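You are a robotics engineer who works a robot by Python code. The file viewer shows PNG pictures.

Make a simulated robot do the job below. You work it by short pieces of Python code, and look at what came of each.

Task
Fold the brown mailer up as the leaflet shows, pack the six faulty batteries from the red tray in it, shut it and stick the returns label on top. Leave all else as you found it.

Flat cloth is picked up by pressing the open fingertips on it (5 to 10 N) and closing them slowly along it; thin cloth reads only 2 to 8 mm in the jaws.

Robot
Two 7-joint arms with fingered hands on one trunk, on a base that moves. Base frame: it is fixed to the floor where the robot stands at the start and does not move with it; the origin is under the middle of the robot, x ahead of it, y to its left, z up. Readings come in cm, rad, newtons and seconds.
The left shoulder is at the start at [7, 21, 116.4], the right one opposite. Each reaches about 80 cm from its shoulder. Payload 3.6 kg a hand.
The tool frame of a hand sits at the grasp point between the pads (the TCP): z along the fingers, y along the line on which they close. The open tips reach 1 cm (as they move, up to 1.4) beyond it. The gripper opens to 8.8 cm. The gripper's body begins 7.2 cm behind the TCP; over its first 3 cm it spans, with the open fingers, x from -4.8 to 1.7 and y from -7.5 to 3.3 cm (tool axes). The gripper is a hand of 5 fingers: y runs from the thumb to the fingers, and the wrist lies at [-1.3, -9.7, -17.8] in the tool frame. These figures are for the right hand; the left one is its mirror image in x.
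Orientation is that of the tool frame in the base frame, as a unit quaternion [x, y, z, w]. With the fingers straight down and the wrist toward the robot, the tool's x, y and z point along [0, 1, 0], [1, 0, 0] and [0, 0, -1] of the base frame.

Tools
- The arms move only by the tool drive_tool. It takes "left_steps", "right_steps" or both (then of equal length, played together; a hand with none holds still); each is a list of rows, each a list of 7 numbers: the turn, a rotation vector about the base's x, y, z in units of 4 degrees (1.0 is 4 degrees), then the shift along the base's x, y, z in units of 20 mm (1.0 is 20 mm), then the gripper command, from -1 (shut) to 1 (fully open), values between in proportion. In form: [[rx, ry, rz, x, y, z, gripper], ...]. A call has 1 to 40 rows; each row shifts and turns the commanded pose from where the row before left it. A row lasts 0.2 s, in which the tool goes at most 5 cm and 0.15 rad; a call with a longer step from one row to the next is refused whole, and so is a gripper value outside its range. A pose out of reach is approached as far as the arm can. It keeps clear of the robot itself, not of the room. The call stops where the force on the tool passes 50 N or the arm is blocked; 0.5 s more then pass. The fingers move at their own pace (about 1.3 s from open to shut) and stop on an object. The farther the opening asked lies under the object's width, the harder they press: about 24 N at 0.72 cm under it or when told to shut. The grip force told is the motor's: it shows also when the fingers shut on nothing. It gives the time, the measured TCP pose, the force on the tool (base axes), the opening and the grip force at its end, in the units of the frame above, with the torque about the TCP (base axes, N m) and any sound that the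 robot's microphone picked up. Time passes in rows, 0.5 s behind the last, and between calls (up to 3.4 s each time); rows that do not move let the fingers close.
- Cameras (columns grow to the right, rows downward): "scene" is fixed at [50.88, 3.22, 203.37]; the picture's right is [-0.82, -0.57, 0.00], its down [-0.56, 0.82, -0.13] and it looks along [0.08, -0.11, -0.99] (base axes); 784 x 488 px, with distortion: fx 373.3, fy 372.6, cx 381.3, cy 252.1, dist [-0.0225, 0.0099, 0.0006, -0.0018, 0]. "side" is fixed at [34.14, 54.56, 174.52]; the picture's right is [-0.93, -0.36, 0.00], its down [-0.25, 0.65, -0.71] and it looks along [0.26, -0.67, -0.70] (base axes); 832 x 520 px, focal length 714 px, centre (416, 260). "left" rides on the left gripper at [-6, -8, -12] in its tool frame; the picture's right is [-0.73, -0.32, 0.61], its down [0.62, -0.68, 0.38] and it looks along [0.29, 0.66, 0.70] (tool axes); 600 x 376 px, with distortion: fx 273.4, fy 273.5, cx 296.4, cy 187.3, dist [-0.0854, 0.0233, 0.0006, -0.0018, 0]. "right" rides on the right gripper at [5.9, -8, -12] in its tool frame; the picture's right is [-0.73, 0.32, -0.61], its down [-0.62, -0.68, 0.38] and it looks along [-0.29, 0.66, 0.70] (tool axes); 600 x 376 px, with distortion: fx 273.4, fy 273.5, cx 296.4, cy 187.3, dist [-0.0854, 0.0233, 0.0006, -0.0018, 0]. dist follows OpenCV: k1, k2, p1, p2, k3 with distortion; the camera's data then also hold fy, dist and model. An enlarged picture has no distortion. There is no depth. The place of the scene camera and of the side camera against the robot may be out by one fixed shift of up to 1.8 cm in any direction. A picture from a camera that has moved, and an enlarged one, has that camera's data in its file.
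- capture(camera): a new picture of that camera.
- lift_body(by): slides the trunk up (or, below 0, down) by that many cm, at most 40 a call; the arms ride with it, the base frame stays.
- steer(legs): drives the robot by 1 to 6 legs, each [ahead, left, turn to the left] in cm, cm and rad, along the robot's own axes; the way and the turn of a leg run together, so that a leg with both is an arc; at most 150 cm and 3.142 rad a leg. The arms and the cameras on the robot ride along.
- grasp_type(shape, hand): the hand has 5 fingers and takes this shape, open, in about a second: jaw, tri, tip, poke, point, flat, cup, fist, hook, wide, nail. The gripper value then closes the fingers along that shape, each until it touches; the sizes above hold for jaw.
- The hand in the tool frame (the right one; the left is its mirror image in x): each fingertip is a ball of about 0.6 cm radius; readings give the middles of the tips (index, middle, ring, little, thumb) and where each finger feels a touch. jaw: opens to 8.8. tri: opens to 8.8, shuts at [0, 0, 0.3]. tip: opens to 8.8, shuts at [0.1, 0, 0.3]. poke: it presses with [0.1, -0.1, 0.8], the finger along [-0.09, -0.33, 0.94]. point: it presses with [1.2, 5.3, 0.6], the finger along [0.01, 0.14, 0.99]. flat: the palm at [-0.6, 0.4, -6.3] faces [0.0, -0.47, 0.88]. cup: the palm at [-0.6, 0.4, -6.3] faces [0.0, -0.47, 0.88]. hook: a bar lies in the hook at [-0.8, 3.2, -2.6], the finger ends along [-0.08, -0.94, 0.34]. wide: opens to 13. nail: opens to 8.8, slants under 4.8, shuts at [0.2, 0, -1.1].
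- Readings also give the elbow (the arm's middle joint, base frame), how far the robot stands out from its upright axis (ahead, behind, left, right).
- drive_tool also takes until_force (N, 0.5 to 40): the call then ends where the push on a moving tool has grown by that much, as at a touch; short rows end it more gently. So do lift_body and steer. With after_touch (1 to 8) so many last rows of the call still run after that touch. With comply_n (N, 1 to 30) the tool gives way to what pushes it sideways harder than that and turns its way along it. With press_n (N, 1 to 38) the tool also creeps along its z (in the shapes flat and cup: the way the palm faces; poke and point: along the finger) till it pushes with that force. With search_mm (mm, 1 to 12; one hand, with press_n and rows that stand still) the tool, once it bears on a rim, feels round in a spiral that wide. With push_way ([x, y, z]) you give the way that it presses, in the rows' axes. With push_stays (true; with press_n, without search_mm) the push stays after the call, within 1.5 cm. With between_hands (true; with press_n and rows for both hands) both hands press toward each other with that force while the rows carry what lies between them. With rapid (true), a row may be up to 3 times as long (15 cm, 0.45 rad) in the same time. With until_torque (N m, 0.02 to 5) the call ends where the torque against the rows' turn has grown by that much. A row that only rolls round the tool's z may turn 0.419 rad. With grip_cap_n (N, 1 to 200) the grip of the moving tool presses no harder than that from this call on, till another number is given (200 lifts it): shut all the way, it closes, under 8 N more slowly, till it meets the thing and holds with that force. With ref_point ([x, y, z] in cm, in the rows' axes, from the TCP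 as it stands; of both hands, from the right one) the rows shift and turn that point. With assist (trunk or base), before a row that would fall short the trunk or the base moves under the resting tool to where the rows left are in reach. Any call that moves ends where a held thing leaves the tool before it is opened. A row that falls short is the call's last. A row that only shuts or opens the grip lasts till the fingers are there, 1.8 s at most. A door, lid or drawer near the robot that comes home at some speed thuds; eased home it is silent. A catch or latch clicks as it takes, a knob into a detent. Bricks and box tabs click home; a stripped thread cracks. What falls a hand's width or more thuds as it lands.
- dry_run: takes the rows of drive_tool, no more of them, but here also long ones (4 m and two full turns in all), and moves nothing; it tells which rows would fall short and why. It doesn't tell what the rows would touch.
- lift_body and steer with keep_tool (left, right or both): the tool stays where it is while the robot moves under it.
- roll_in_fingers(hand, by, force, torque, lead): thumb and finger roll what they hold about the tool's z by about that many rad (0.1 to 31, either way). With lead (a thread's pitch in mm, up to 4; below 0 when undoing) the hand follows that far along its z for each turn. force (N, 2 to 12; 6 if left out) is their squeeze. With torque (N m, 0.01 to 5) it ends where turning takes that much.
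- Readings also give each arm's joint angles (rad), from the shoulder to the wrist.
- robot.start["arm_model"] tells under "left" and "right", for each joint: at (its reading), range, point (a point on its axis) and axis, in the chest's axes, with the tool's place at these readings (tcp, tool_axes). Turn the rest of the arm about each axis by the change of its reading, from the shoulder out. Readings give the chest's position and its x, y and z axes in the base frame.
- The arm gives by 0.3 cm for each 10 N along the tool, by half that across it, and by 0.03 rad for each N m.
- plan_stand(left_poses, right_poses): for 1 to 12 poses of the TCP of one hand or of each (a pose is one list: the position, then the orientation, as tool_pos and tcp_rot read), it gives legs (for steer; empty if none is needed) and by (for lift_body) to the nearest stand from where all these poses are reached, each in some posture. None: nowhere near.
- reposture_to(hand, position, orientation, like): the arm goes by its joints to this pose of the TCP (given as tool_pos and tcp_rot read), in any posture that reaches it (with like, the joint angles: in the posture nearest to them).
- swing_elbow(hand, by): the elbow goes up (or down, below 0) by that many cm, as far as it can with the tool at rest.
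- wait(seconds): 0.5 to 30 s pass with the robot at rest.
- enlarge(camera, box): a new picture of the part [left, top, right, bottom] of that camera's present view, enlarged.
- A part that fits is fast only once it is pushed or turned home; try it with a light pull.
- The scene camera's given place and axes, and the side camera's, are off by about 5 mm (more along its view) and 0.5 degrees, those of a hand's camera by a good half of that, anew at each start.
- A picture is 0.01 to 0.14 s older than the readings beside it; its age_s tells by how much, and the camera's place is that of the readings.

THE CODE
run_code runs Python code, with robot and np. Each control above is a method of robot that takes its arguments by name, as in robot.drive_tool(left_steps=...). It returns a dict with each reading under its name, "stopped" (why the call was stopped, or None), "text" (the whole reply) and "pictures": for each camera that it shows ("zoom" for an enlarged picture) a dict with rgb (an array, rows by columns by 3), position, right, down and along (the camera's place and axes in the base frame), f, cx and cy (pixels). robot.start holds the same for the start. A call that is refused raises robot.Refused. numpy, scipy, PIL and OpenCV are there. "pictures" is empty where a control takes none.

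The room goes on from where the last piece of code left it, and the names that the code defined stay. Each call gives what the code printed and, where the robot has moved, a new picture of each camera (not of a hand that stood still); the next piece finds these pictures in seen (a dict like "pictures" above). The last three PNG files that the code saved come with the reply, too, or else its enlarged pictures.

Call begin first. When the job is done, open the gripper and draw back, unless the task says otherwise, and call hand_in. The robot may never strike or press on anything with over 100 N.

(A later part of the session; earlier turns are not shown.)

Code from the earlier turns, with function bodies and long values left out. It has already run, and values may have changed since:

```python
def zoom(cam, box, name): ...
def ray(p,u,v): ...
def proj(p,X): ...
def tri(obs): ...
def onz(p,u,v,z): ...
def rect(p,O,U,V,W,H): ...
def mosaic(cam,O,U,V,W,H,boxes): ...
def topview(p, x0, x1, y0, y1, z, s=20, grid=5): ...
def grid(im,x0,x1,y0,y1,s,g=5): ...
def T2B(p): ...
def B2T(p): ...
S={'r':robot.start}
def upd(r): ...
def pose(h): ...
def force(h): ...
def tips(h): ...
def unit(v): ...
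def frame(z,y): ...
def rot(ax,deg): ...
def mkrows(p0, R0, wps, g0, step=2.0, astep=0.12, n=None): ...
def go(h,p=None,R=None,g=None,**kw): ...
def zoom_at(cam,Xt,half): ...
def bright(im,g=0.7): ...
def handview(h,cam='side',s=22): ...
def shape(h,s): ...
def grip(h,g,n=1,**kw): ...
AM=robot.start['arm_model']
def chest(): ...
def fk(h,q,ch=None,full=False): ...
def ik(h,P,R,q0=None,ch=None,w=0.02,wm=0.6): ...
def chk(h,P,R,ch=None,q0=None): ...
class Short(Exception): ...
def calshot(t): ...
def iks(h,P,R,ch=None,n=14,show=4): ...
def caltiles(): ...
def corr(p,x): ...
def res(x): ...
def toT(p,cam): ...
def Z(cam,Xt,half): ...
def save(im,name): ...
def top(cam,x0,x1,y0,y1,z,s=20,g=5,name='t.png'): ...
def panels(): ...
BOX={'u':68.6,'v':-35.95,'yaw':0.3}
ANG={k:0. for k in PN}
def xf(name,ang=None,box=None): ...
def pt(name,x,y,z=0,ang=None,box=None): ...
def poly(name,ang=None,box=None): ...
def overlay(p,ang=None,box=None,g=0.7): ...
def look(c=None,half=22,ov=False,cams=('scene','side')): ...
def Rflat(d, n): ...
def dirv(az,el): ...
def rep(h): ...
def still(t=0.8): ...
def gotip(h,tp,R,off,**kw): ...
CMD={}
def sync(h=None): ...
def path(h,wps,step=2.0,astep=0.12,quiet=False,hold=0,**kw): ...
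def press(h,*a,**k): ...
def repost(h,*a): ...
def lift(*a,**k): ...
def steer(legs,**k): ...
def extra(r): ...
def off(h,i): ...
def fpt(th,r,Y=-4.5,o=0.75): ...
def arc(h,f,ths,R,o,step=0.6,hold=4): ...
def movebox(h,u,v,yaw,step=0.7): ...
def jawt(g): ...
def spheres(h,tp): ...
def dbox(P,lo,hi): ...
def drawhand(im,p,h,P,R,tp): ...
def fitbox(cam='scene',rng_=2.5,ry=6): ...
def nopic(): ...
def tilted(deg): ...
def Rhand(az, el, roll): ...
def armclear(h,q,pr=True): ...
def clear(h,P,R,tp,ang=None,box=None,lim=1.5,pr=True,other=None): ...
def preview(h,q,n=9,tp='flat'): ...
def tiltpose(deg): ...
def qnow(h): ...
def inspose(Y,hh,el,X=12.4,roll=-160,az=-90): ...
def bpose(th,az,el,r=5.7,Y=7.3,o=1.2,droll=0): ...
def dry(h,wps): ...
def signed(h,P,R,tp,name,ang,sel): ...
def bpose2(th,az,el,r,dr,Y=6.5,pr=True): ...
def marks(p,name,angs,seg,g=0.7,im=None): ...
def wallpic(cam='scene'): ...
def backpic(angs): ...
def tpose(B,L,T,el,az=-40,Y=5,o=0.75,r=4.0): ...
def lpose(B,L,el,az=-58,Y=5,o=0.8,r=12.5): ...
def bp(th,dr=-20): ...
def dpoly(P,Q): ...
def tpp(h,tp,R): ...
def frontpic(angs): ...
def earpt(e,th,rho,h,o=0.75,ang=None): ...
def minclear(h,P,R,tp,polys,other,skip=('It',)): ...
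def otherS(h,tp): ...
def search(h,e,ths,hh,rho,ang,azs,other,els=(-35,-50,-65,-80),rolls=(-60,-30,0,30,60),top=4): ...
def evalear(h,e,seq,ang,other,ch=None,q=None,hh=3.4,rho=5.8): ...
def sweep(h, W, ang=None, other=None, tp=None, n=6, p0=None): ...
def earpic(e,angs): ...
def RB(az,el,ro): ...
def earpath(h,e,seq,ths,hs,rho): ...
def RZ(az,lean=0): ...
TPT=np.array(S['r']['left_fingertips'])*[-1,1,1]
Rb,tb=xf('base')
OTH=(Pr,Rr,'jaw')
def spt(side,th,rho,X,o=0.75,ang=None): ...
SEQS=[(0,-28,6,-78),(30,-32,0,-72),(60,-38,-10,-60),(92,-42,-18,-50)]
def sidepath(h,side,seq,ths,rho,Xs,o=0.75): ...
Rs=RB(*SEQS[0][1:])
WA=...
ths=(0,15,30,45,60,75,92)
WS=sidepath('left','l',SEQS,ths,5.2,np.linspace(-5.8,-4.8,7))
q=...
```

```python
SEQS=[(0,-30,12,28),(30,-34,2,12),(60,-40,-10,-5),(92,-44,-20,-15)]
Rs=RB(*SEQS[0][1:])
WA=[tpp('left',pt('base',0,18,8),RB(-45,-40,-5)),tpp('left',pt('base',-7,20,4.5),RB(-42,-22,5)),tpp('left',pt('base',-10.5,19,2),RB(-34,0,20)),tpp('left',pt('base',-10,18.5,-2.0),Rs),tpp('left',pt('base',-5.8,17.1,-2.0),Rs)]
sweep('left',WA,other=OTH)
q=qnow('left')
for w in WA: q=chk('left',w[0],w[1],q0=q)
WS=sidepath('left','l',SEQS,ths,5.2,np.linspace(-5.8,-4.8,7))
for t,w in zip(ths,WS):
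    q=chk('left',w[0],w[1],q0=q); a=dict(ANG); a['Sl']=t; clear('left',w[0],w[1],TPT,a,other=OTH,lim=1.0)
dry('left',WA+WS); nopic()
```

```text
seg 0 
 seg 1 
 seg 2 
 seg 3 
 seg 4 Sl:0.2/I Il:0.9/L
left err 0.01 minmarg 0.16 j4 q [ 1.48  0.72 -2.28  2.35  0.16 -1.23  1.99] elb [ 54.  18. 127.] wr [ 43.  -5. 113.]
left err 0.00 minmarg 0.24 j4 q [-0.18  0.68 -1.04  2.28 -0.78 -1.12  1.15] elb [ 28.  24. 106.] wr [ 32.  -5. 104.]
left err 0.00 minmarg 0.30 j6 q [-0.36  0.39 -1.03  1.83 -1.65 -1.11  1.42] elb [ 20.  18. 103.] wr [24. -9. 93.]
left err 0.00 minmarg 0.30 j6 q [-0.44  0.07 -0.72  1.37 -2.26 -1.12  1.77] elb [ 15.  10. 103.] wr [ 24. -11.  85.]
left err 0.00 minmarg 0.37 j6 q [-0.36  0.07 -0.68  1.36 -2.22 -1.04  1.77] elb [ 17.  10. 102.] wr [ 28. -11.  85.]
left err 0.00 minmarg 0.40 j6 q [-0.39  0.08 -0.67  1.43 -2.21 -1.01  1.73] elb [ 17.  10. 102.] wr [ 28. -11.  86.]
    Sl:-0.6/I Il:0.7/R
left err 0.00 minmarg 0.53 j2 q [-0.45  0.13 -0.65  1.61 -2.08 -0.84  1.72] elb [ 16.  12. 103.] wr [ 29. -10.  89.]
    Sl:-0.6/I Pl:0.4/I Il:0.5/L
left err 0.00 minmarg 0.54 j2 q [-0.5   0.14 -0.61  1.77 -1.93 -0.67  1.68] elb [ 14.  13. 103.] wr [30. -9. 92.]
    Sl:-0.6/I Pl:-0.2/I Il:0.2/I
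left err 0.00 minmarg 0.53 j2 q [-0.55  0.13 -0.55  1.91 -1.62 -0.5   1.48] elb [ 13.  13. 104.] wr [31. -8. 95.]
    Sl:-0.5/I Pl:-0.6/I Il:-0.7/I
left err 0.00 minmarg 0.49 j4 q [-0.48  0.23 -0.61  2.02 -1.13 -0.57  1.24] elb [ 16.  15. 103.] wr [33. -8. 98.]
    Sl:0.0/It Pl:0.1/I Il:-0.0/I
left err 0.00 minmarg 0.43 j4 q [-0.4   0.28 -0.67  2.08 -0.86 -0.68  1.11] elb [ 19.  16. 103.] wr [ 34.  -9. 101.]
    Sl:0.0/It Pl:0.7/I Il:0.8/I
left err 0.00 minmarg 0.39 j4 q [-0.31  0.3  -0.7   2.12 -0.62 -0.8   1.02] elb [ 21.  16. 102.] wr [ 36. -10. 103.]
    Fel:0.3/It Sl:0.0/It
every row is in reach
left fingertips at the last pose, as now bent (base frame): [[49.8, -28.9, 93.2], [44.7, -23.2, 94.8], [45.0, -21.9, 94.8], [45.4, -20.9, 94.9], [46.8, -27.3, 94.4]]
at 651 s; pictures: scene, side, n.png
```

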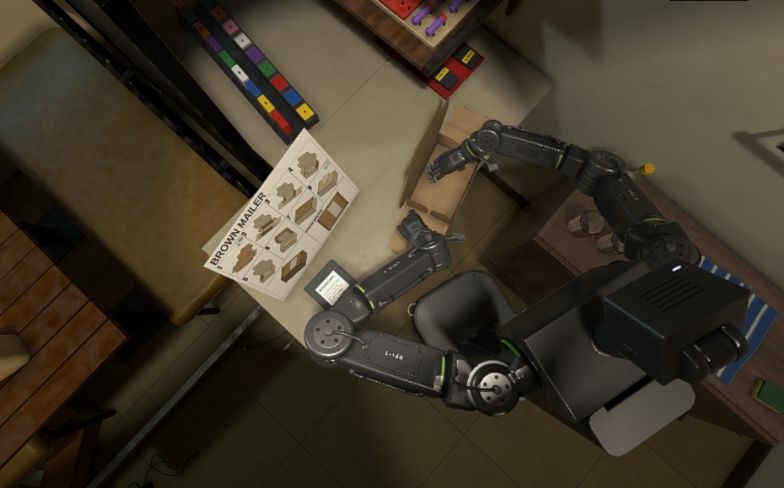

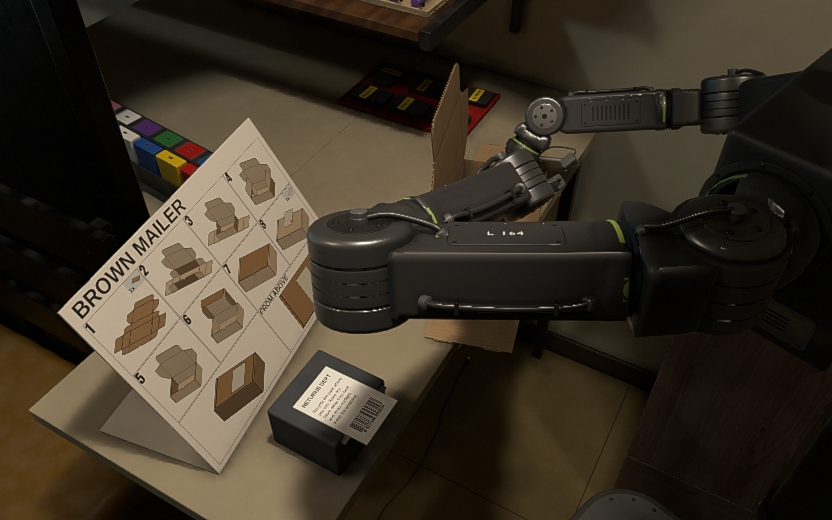

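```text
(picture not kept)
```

```python
for w in WA[:4]: path('left',[w],step=1.5)
path('left',WA[4:],step=1.0,until_force=3)
look(pt('base',-3,16,2),half=18,ov=True)
```

```text
L [ 52.09 -12.22  95.64] F [ 0.4 -0.7 -0.8]   gap 8.06 q [ 1.3  0.8 -2.1  2.3  0.2 -1.3  1.8] elb [ 52.  20. 124.]
L [ 45.37 -11.97  90.63] F [1.2 0.6 0.1]   gap 8.06 q [ 0.3  0.8 -1.6  2.3 -0.7 -1.4  1.5] elb [ 39.  23. 109.]
L [ 42.98 -14.04  86.97] F [-0.5  0.  -1. ]   gap 8.06 q [-0.1  0.5 -1.4  1.8 -1.4 -1.4  1.4] elb [ 28.  18. 103.]
L [ 44.02 -14.45  82.76] F [-1.2 -1.1 -0.1]   gap 8.06 q [-0.2  0.2 -1.2  1.4 -1.8 -1.4  1.6] elb [ 23.  13. 101.]
L [ 48.38 -14.66  82.63] F [-0.9  1.2  1.1]   gap 8.06 q [-0.2  0.2 -1.   1.4 -1.9 -1.3  1.7] elb [ 23.  12. 101.]
at 662 s; pictures: scene, left, side, scene_z.png, side_z.png
```

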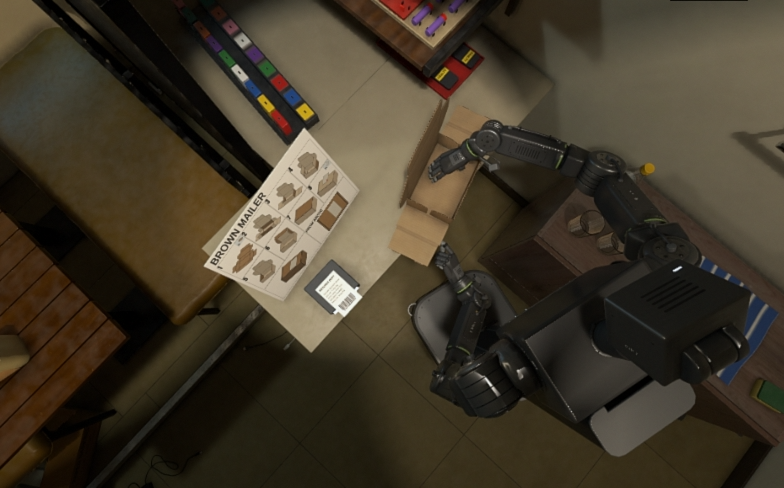

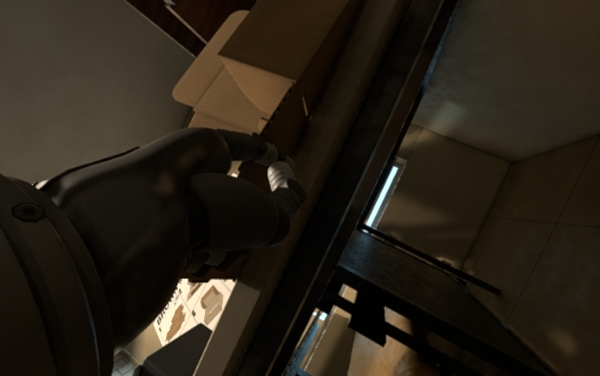

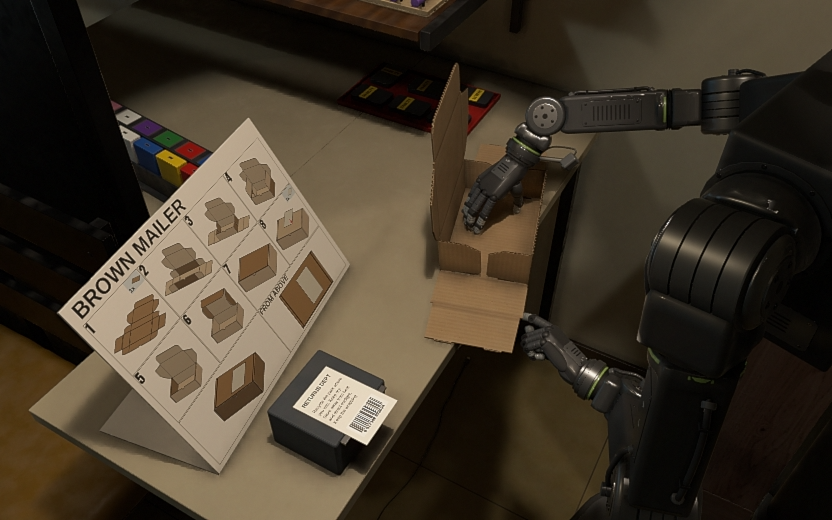

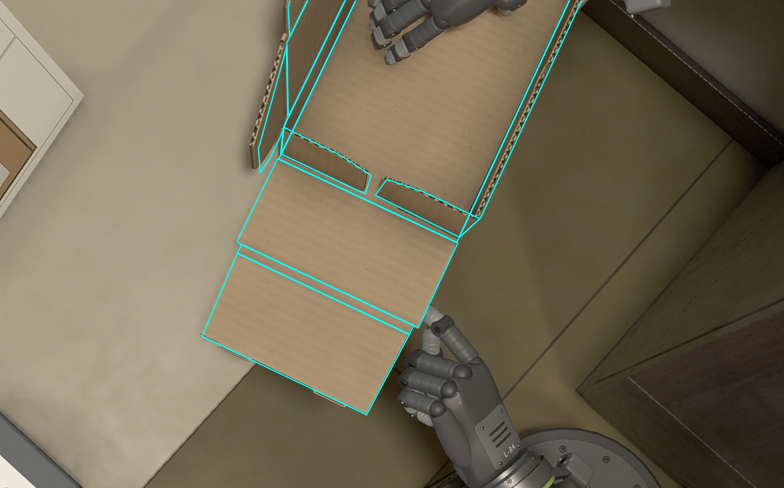

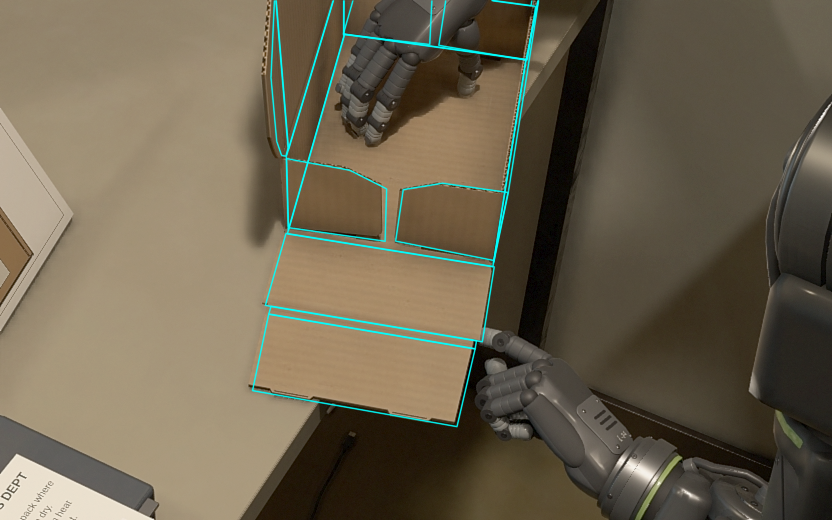

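```python
ths=(-4,10,22,35,48,60)
WS=sidepath('left','l',SEQS,ths,5.0,(-5.5,-5.3,-5.2,-5.1,-5.0,-4.9))
for w in WS:
    r=path('left',[w],step=0.8,until_force=6)
    if r['stopped']: break
rep('right'); ANG['Sl']=62
look(pt('base',0,15,6),half=16,ov=True)
```

```text
L [ 48.87 -14.82  83.58] F [ 0.1  0.  -0.7]   touch I gap 8.06 q [-0.2  0.2 -1.   1.4 -1.9 -1.2  1.6] elb [ 23.  12. 101.]
L [ 48.89 -14.78  84.76] F [-0.2 -1.4 -1.2]   touch I gap 8.06 q [-0.2  0.3 -1.   1.5 -1.8 -1.2  1.6] elb [ 23.  14. 102.]
L [ 48.82 -14.86  85.69] F [-1.3 -1.1 -2.8]   touch I gap 8.06 q [-0.2  0.3 -1.   1.7 -1.7 -1.1  1.6] elb [ 23.  16. 102.]
L [ 48.65 -15.52  86.79] F [-1.4  0.7 -1.7]   touch I gap 8.06 q [-0.3  0.4 -0.9  1.8 -1.5 -1.   1.6] elb [ 23.  17. 103.]
L [ 48.64 -16.36  87.93] F [-1.   0.6 -2.4]   touch I gap 0.0 q [-0.3  0.4 -0.9  1.9 -1.3 -0.9  1.5] elb [ 23.  18. 103.]
L [ 48.7  -17.19  88.82] F [-1.6  1.9 -1.5]   touch I gap 8.04 q [-0.3  0.4 -0.9  2.  -1.1 -0.8  1.4] elb [ 23.  19. 103.]
R [ 61.88 -35.49  89.15] F [ 0.6 -0.4 21. ]   touch MT gap 7.53 q [ 0.8  0.5 -1.1  1.2  1.5 -1.  -1. ] elb [ 31. -52. 113.]
at 671 s; pictures: scene, left, side, scene_z.png, side_z.png
```

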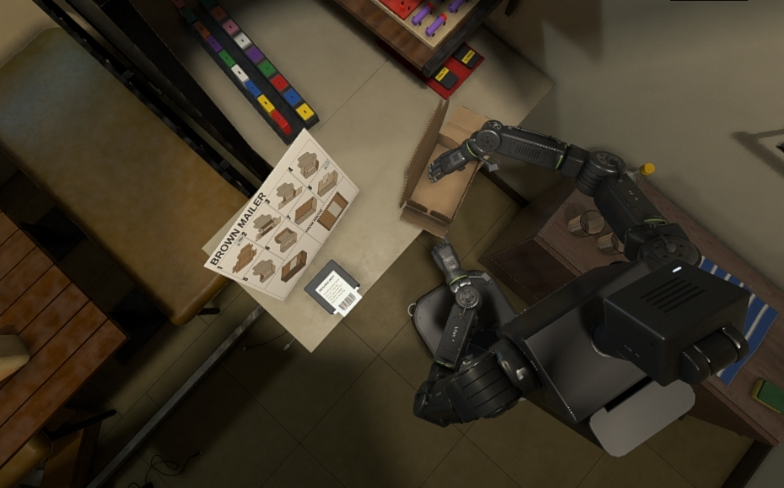

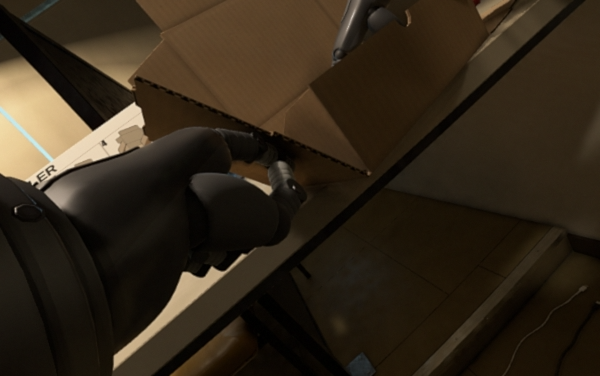

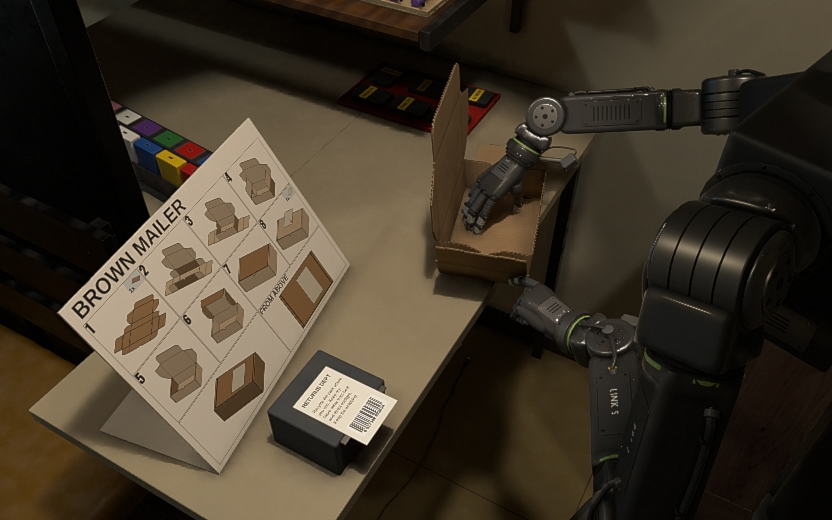

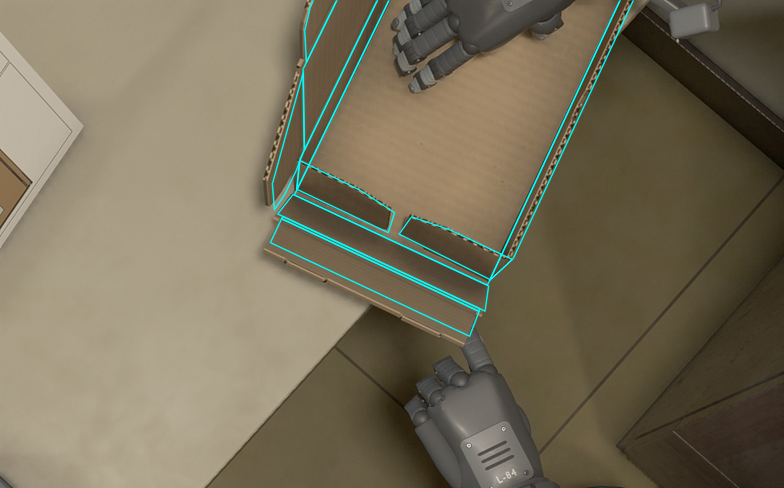

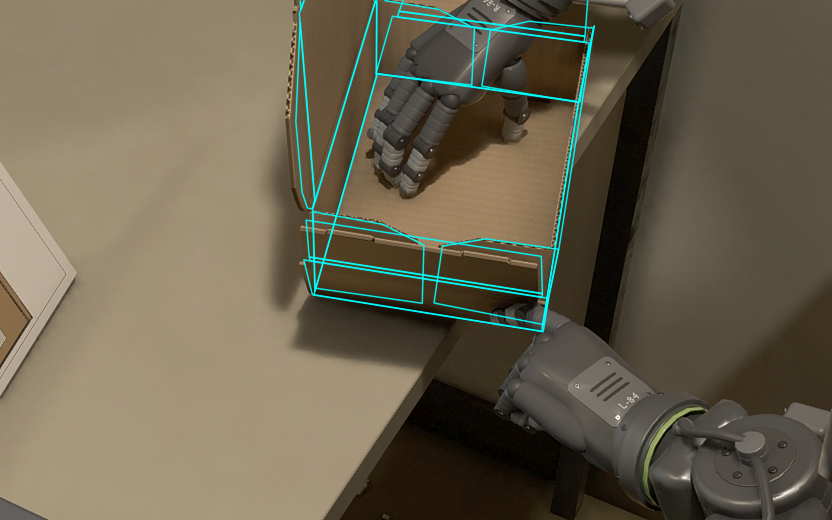

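```python
ths=(72,82,90,94)
WS=sidepath('left','l',SEQS,ths,5.0,-4.8)
for w in WS:
    r=path('left',[w],step=0.5,until_force=4)
    if r['stopped']: break
ANG['Sl']=90
look(pt('base',0,13,8),half=13,ov=True)
```

```text
L [ 48.82 -17.98  89.84] F [ 0.2  2.5 -0.5]   touch I gap 8.04 q [-0.2  0.4 -0.9  2.1 -0.9 -0.8  1.3] elb [ 24.  19. 103.]
L [ 48.74 -18.77  90.3 ] F [-1.1  2.1 -1. ]   touch I gap 0.02 q [-0.2  0.4 -0.9  2.1 -0.8 -0.9  1.3] elb [ 25.  19. 103.]
L [ 48.97 -19.39  90.72] F [-1.   2.  -0.4]   touch I gap 0.02 q [-0.2  0.4 -0.9  2.1 -0.7 -0.9  1.2] elb [ 26.  18. 103.]
STOPPED: stopped in row 1 (left hand): the force on the tool changed by as much as was asked; the commanded pose now li
L [ 49.03 -19.54  90.84] F [-1.6  3.9  0.8]   touch I gap 8.07 q [-0.2  0.4 -0.9  2.1 -0.7 -0.9  1.2] elb [ 26.  18. 102.]
at 677 s; pictures: scene, left, side, scene_z.png, side_z.png
```

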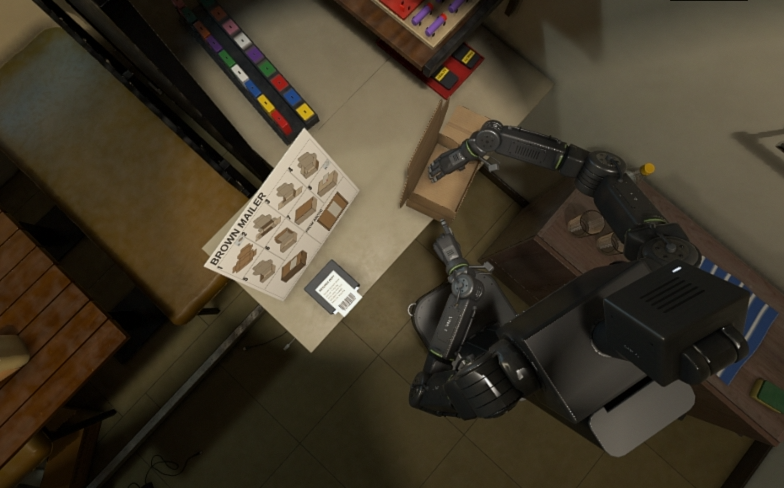

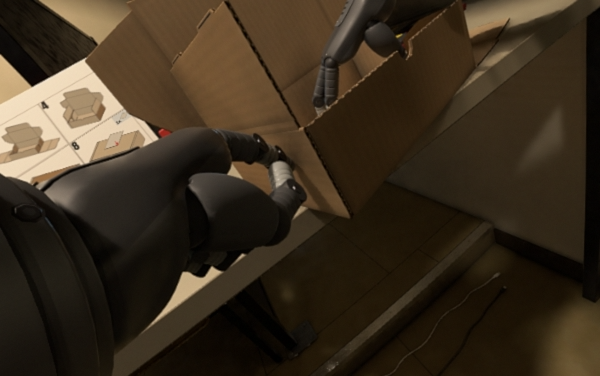

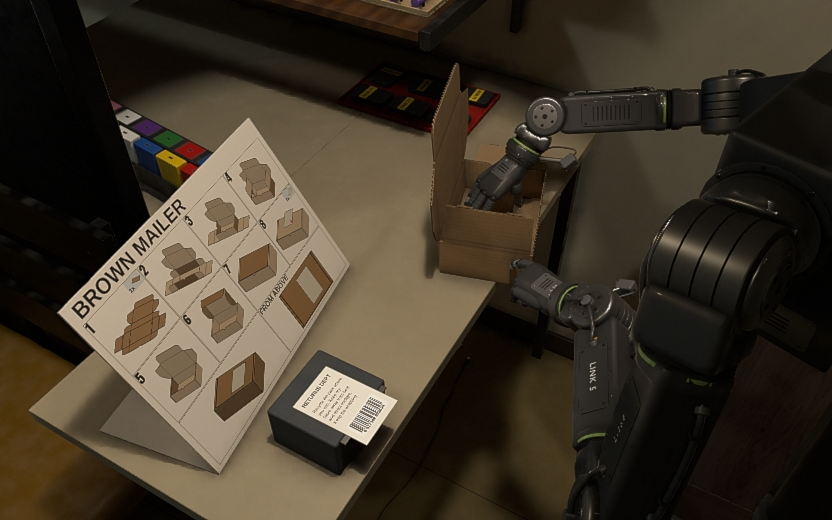

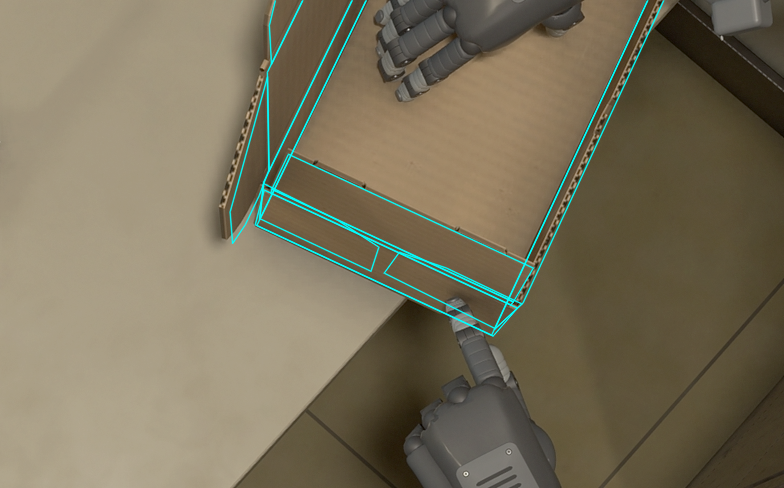

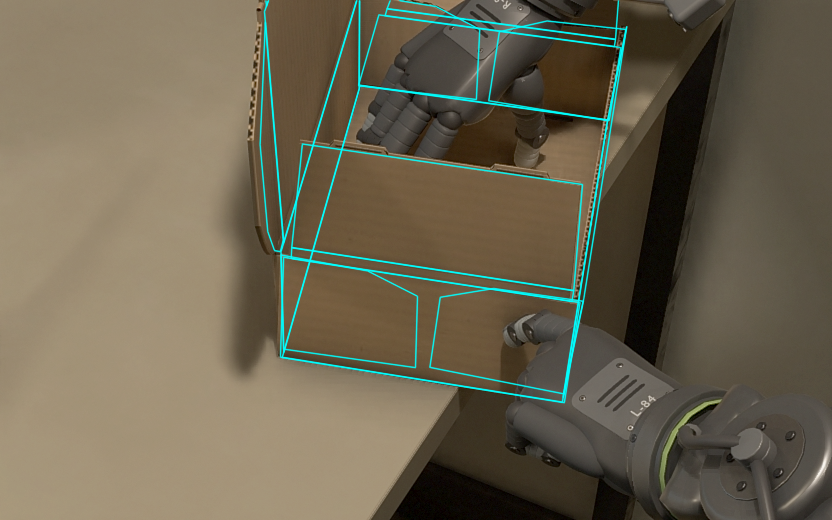

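```python
WS=sidepath('left','l',SEQS,(80,65,52,42),5.0,-4.8)
path('left',WS,step=0.7)
R_=CMD['left'][1]
path('left',[tpp('left',pt('base',-10.5,18.5,2.0),R_)],step=1.0,hold=2)
p=Z('scene',pt('base',0,15,8),12); save(marks(p,'Sl',(50,55,60,65),('Il',(-6.8,26.75),(6.8,26.75))),'a.png')
```

```text
L [ 48.77 -15.96  87.52] F [0.6 0.4 0.5]   gap 0.0 q [-0.3  0.4 -0.9  1.9 -1.4 -0.9  1.5] elb [ 22.  18. 103.]
L [ 42.75 -15.27  86.71] F [ 0.1 -0.5  0. ]  mean [ 0.16 -0.21  0.53]  gap 0.0 q [-0.4  0.4 -1.   1.9 -1.6 -0.9  1.6] elb [ 19.  19. 104.]
at 684 s; pictures: scene, left, side, a.png
```

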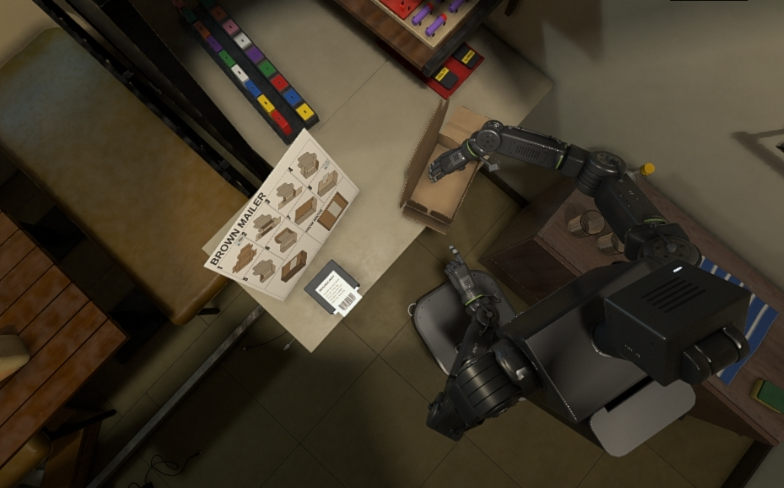

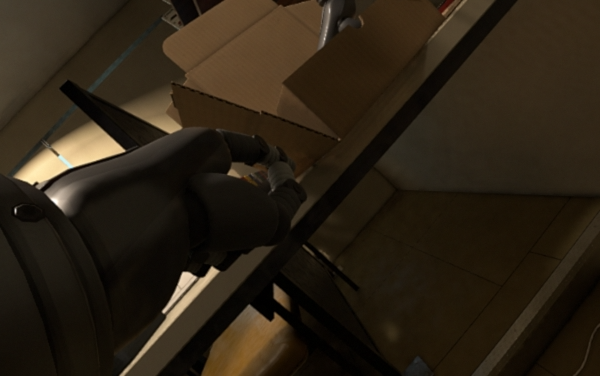

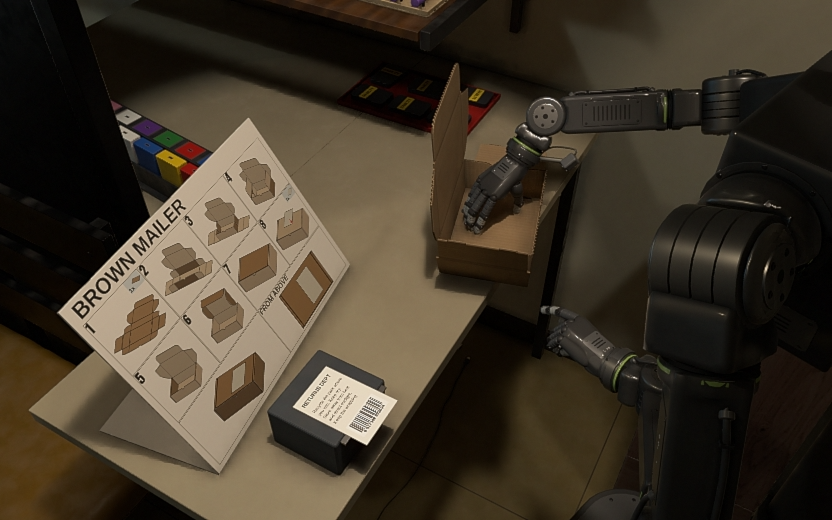

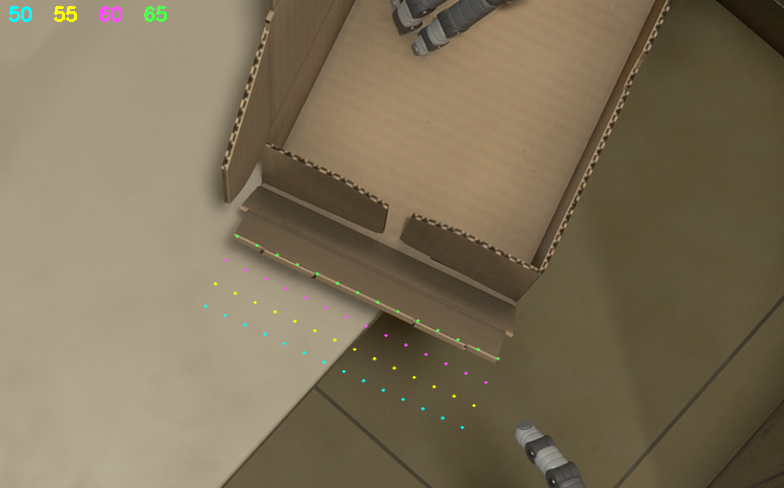

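```python
ANG['Sl']=65
top('scene',0,60,-90,-25,89,s=11,name='t.png')
print(fk('right',qnow('right'),None,True)[2][1]); print(S['r']['text'][-900:])
```

```text
[ 13.15098142 -33.42562216 131.37205446]
ght_tool_pos: [56.81, -43.42, 89.05]
right_tcp_rot: [0.29, 0.957, 0.011, 0.01]
right_wrist_force: [0.9, -1.4, 21.1]
right_mean force: [-0.34, -1.21, 20.68]
right_still pressing with: 20
right_wrist_torque: [0.54, -0.47, 0.0]
right_finger_gap: 7.53
right_grip_force: 0.0
right_shape: jaw
right_fingertips: [[0.44, 4.91, 0.18], [-0.88, 4.96, 0.38], [-2.26, 5.05, 0.07], [-3.57, 4.77, -1.53], [0.05, -4.75, -0.03]]
right_touch: [-, [-0.74, 5.28, 1.02], -, -, [0.39, -5.1, 0.71]]
right_joint angles: [0.843, 0.504, -1.131, 1.204, 1.543, -0.955, -1.031]
right_elbow: [23.72, -55.2, 113.63]
left joints allow a turn about the tool's z of: [4.014, -1.222]
trunk travel left (down, up): [-84.9, 9.1]
robot x, y, heading: [10.95, -12.9, -0.429]
stands out: [59.3, 26.7, 37.6, 41.3]
chest position: [11.16, -12.88, 131.35]
chest axes: [[0.9104, -0.4137, 0.001], [0.4137, 0.9104, 0.0002], [-0.001, 0.0002, 1.0]]
at 686 s; pictures: t.png
```

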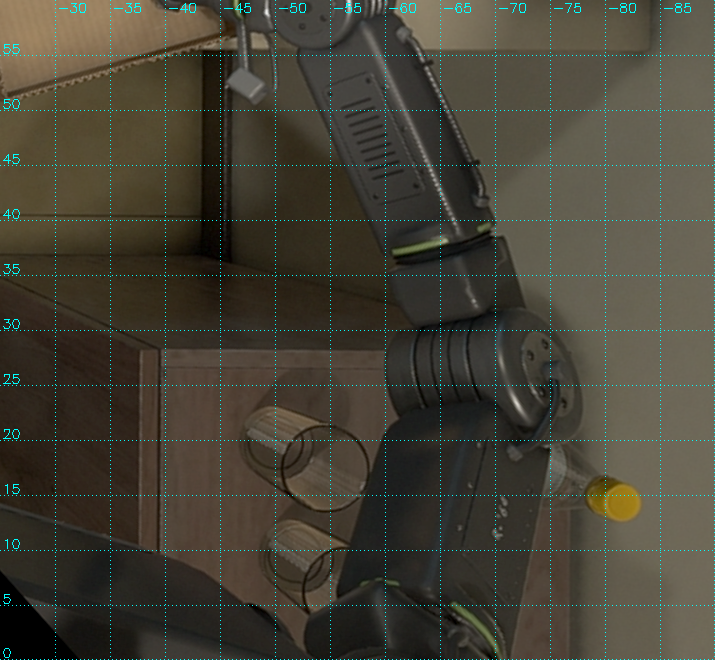

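```python
BOX0=dict(BOX)
BOX.update(u=60.5,v=-24,yaw=-8)
qr=np.array([-0.2,0.2,-1.0,1.4,1.9,-1.3,-1.7])
print(AM['right']['range'])
for az in (30,45,60):
  for el in (0,12):
    for ro in (-28,0):
        tp,a=spt('r',0,5.2,-5.8,o=2.0)
        w=tpp('right',tp,RB(az,el,ro))
        qq,er,m=ik('right',w[0],w[1],qr)
        pts=fk('right',qq,None,True)[2]
        print(az,el,ro,'err %.1f marg %.2f j%d'%(er,m.min(),m.argmin()+1),qq.round(1),pts[3].round(0),pts[5].round(0),end=''); clear('right',w[0],w[1],TPT,a,lim=1.0); armclear('right',qq)
print('roll right')
for lean in (0,25):
    R=RZ(90,lean); P=pt('base',-1,-10,4); iks('right',P,R,n=6,show=2)
print('hold left'); iks('left',pt('base',0,3,1),RZ(-48),n=6,show=2)
print('pinch right'); iks('right',pt('base',-7.45,-4,5),RZ(0),n=6,show=2)
BOX.update(BOX0)
iks('right',pt('base',-7.45,-4,5),RZ(0),n=6,show=2)
```

```text
[[-1.15192, 2.96706], [-0.40143, 2.56563], [-2.56563, 2.56563], [0.03491, 2.51327], [-2.86234, 2.86234], [-1.41372, 1.41372], [-3.00197, 3.00197]]
30 0 -28 err 0.0 marg 0.51 j7 [-0.2  0.3 -0.   1.5  2.2 -0.6 -2.5] [  6. -41. 102.] [ 31. -50.  89.]    Sr:-0.2/I Ir:0.5/L
    arm {'glass': -1.9}
30 0 0 err 0.0 marg 0.61 j5 [-0.2  0.4 -0.1  1.4  2.2 -0.7 -2. ] [  7. -44. 103.] [ 32. -51.  89.]    Sr:-0.4/I Pr:0.2/I Ir:0.7/I
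    arm {'glass': -2.0}
30 12 -28 err 0.0 marg 0.30 j7 [-0.1  0.1  0.2  1.2  2.2 -1.  -2.7] [ 11. -37. 101.] [ 31. -50.  85.]    Sr:0.3/I Ir:0.9/L
    arm {'glass': -2.3}
30 12 0 err 0.0 marg 0.44 j6 [-0.1  0.3 -0.   1.1  2.4 -1.  -2.3] [ 11. -41. 102.] [ 32. -51.  84.]    Sr:0.1/I Pr:0.5/I Ir:0.8/I
    arm {'glass': -3.9}
45 0 -28 err 0.0 marg 0.52 j7 [-0.1  0.4 -0.1  1.3  2.2 -0.9 -2.5] [ 10. -46. 103.] [ 35. -55.  89.]    Sr:-0.2/I Pr:0.6/I Ir:-0.5/L
    arm {'glass': 0.1}
45 0 0 err 0.0 marg 0.47 j6 [ 0.   0.5 -0.2  1.2  2.2 -0.9 -2. ] [ 12. -47. 104.] [ 35. -56.  89.]    Sr:-0.5/I Pr:-0.3/I Ir:-0.3/L
    arm {'glass': 0.2}
45 12 -28 err 0.0 marg 0.27 j6 [ 0.   0.3 -0.1  1.   2.4 -1.1 -2.7] [ 14. -44. 103.] [ 34. -55.  85.]    Sr:0.2/I Pr:0.7/I Ir:-0.2/L
    arm {'glass': -1.8}
45 12 0 err 0.0 marg 0.23 j6 [ 0.1  0.4 -0.4  0.8  2.6 -1.2 -2.3] [ 16. -47. 104.] [ 35. -56.  84.]    Sr:-0.3/I Pr:-0.1/I Ir:-0.0/I
    arm {'glass': -0.6}
60 0 -28 err 0.0 marg 0.30 j6 [ 0.2  0.6 -0.4  1.   2.3 -1.1 -2.6] [ 16. -50. 106.] [ 39. -59.  89.]    Sr:-0.4/I Pr:0.0/I Ir:-0.8/R
    arm {'glass': 3.6}
60 0 0 err 0.0 marg 0.26 j6 [ 0.3  0.6 -0.7  0.8  2.6 -1.2 -2.2] [ 19. -52. 107.] [ 40. -60.  89.]    Sr:-0.4/I Pr:-0.5/I Ir:-0.9/palm
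    arm {'glass': 5.0}
60 12 -28 err 0.0 marg 0.00 j6 [ 0.4  0.4 -0.6  0.5  2.6 -1.4 -2.8] [ 22. -48. 106.] [ 39. -59.  85.]    Sr:-0.1/I Pr:0.2/I Ir:-0.8/L
    arm {'glass': 3.4}
60 12 0 err 0.9 marg 0.00 j6 [ 0.5  0.5 -0.9  0.5  2.9 -1.4 -2.4] [ 24. -49. 107.] [ 40. -59.  85.]    Sr:-0.0/I Pr:-0.7/I Ir:-0.7/I
    arm {'glass': 4.7}
roll right
right c 0.0064 marg 0.52 [ 1.19  0.57 -1.67  1.32 -1.16  0.89  1.88] elb [ 33. -54. 121.] wr [ 58. -44. 110.]
right c 0.0071 marg 0.44 [ 1.08  0.57 -1.5   1.32  1.85 -0.98 -1.22] elb [ 32. -54. 119.] wr [ 58. -44. 110.]
right c 0.0065 marg 0.39 [ 1.05  0.58 -1.59  1.08 -0.57  1.02  1.3 ] elb [ 32. -54. 118.] wr [ 57. -50. 104.]
right c 0.0613 marg 0.02 [ 1.42  0.43 -2.41  1.08 -2.84 -0.97 -2.29] elb [ 37. -52. 125.] wr [ 57. -50. 104.]
hold left
left c 0.0021 marg 0.59 [ 0.82  0.6  -1.38  1.69  0.6  -0.82  0.56] elb [ 49.  15. 113.] wr [ 57. -12. 107.]
pinch right
right c 0.0255 marg 0.16 [ 1.29  0.48 -2.    2.02  0.4  -1.26  1.77] elb [ 36. -53. 123.] wr [ 43. -27. 111.]
right c 0.0479 marg 0.14 [ 1.38  0.45 -2.09  2.02 -2.72  1.22 -1.29] elb [ 37. -52. 124.] wr [ 43. -27. 111.]
right c 0.0030 marg 0.49 [ 0.63  0.82 -1.06  1.88  0.68 -0.92  0.43] elb [ 21. -58. 114.] wr [ 46. -43. 111.]
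right c 0.0698 marg 0.00 [ 0.18  0.36 -0.33  1.88 -2.63  1.28  3.  ] elb [ 18. -45. 103.] wr [ 46. -43. 111.]
at 686 s; pictures: none, as the robot has not moved
```

```python
sync('right'); P0,R0=CMD['right']
Pp=pt('base',-7.6,-1.5,4.2)
W=[(P0+[0,0,2.5]+Rb@np.array([-0.5,0,0]),R0,None),(pt('base',-1.5,-2.5,10),R0,None),(pt('base',-7.6,-1.5,10.5),RZ(0),None),(Pp,RZ(0),0.2)]
Pl,Rl=pose('left')
sweep('right',W,tp='jaw',other=(Pl,Rl,TPT))
q=qnow('right')
for w in W: q=chk('right',w[0],w[1],q0=q); armclear('right',q)
dry('right',W); nopic()
```

```text
seg 0 table:0.7/Tt base:0.4/Tt
 seg 1 
 seg 2 
 seg 3 
right err 0.00 minmarg 0.43 j6 q [ 0.87  0.54 -1.13  1.28  1.53 -0.98 -0.97] elb [ 30. -53. 115.] wr [ 58. -45. 109.]
    arm {}
right err 0.00 minmarg 0.35 j6 q [ 0.93  0.64 -1.11  1.49  1.53 -1.06 -0.8 ] elb [ 29. -55. 117.] wr [ 57. -45. 116.]
    arm {}
right err 0.00 minmarg 0.30 j6 q [ 0.66  0.82 -1.    2.05  0.7  -1.11  0.49] elb [ 22. -58. 114.] wr [ 45. -40. 116.]
    arm {}
right err 0.00 minmarg 0.45 j6 q [ 0.57  0.78 -1.04  1.92  0.6  -0.96  0.47] elb [ 21. -56. 112.] wr [ 45. -40. 110.]
    arm {}
every row is in reach
right fingertips at the last pose, as now bent (base frame): [[53.4, -41.9, 91.0], [53.7, -43.3, 90.9], [53.9, -44.7, 91.1], [53.9, -46.0, 92.8], [44.0, -43.8, 91.5]]
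at 689 s; pictures: scene, side, n.png
```

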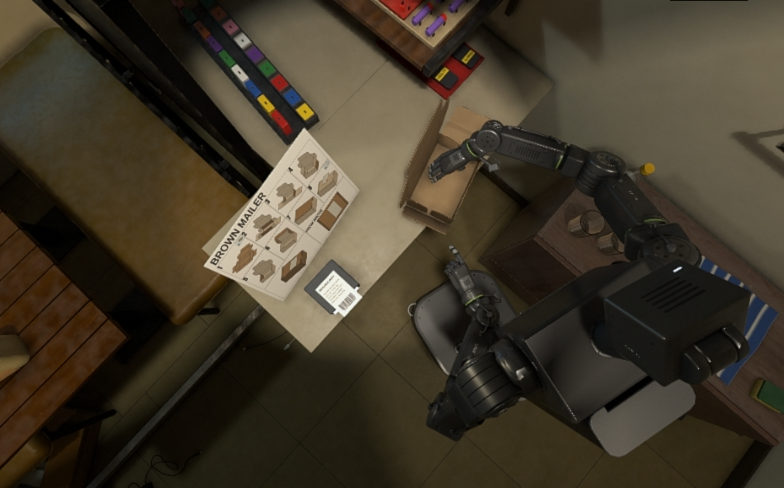

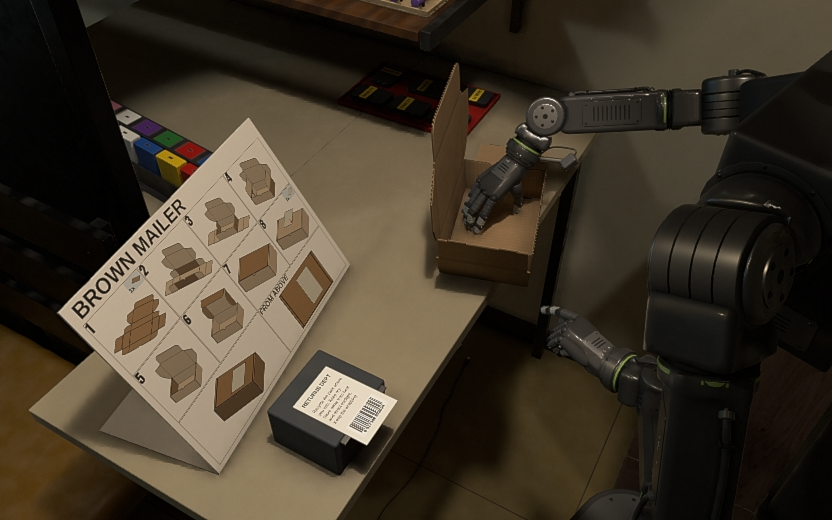

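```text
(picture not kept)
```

```python
go('left',[40,-5,91],Rhand(-25,-20,0),step=1.5)
path('right',W[:3],step=1.5)
path('right',W[3:],step=1.0,until_force=4)
grip('right',-1,n=8,grip_cap_n=12); rep('right')
look(half=22,ov=True)
```

```text
L [39.92 -5.14 90.9 ] F [-0.7  0.2 -1.2]   gap 0.0 q [-0.6  0.8 -0.8  2.4 -1.1 -0.9  1.4] elb [ 21.  30. 112.]
R [ 53.94 -36.49  97.57] F [ 0.4 -0.2  0.1]   gap 8.51 q [ 0.7  0.8 -1.1  2.   0.7 -1.1  0.5] elb [ 22. -59. 115.]
R [ 54.03 -36.53  91.27] F [-0.4  0.3  1.6]   gap 5.56 q [ 0.6  0.8 -1.1  1.9  0.6 -0.9  0.5] elb [ 22. -57. 113.]
R [ 53.99 -36.53  91.24] F [1.6 0.4 0. ]  mean [-0.11  0.11  0.07]  touch IMRT gap 0.37 q [ 0.6  0.8 -1.1  1.9  0.6 -0.9  0.5] elb [ 22. -57. 113.]
at 705 s; pictures: scene, right, left, side, scene_z.png, side_z.png
```

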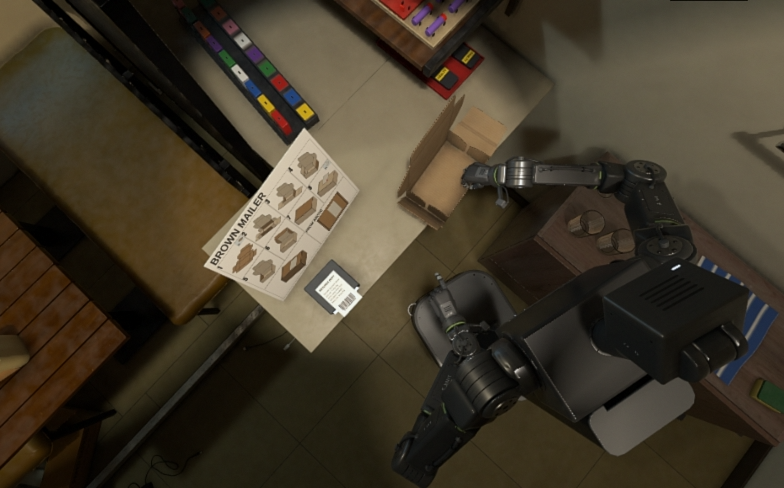

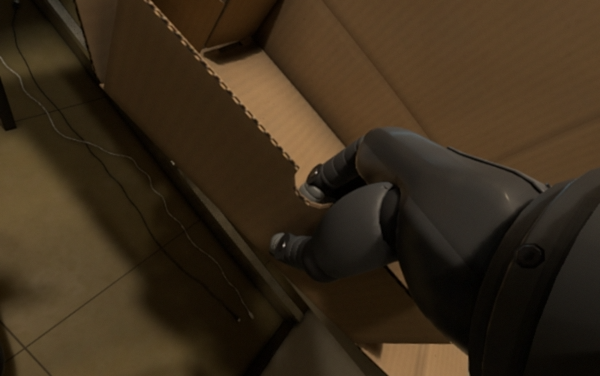

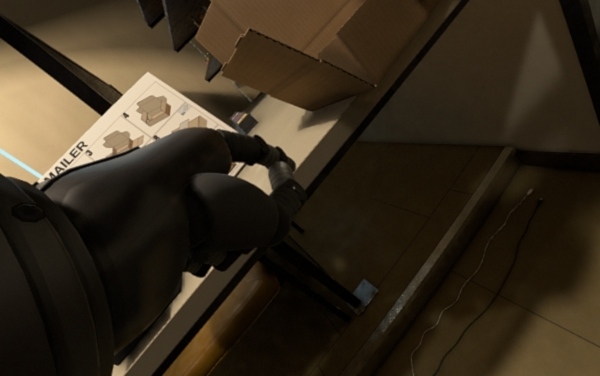

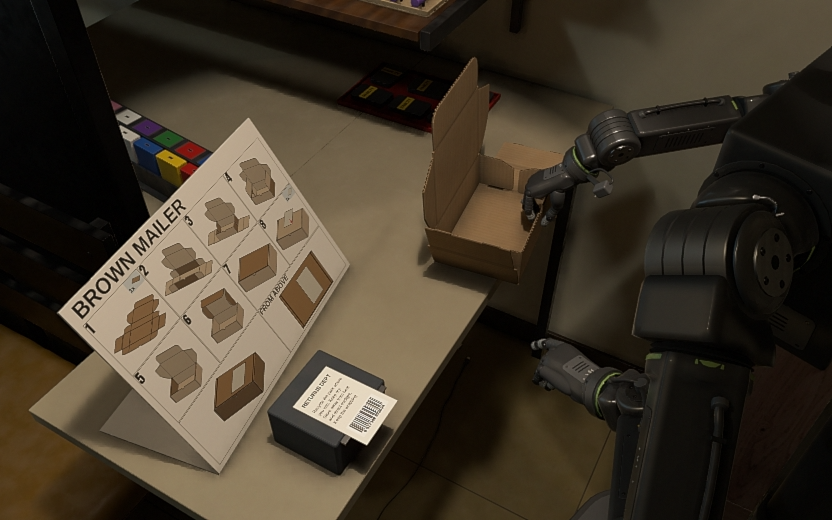

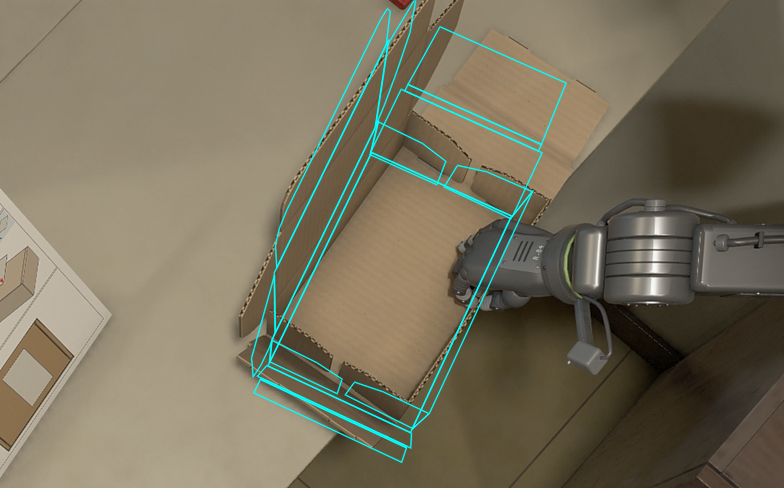

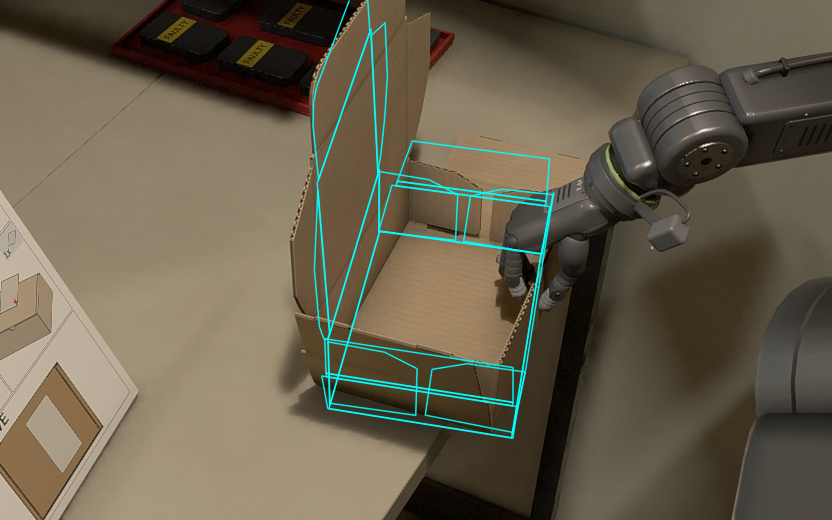

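```python
print(S['r']['right_fingertips'],S['r']['right_touch'])
c=pt('base',-7.6,-1.5,0); Rz=rot([0,0,1],-9.5); c0=np.array([BOX['u'],BOX['v'],0]); c1=c+Rz@(c0-c); 
BOX.update(u=c1[0],v=c1[1],yaw=BOX['yaw']-9.5)
look(half=20,ov=True)
```

```text
[[0.54, 0.64, 0.22], [-0.9, 0.37, 0.27], [-2.34, 0.3, 0.05], [-3.61, 3.51, -0.97], [0.08, -0.48, 0.19]] [[0.49, 0.38, 0.13], [-0.81, 0.03, 0.29], [-2.16, -0.11, -0.05], None, [0.02, -0.1, 0.17]]
at 705 s; pictures: scene_z.png, side_z.png
```

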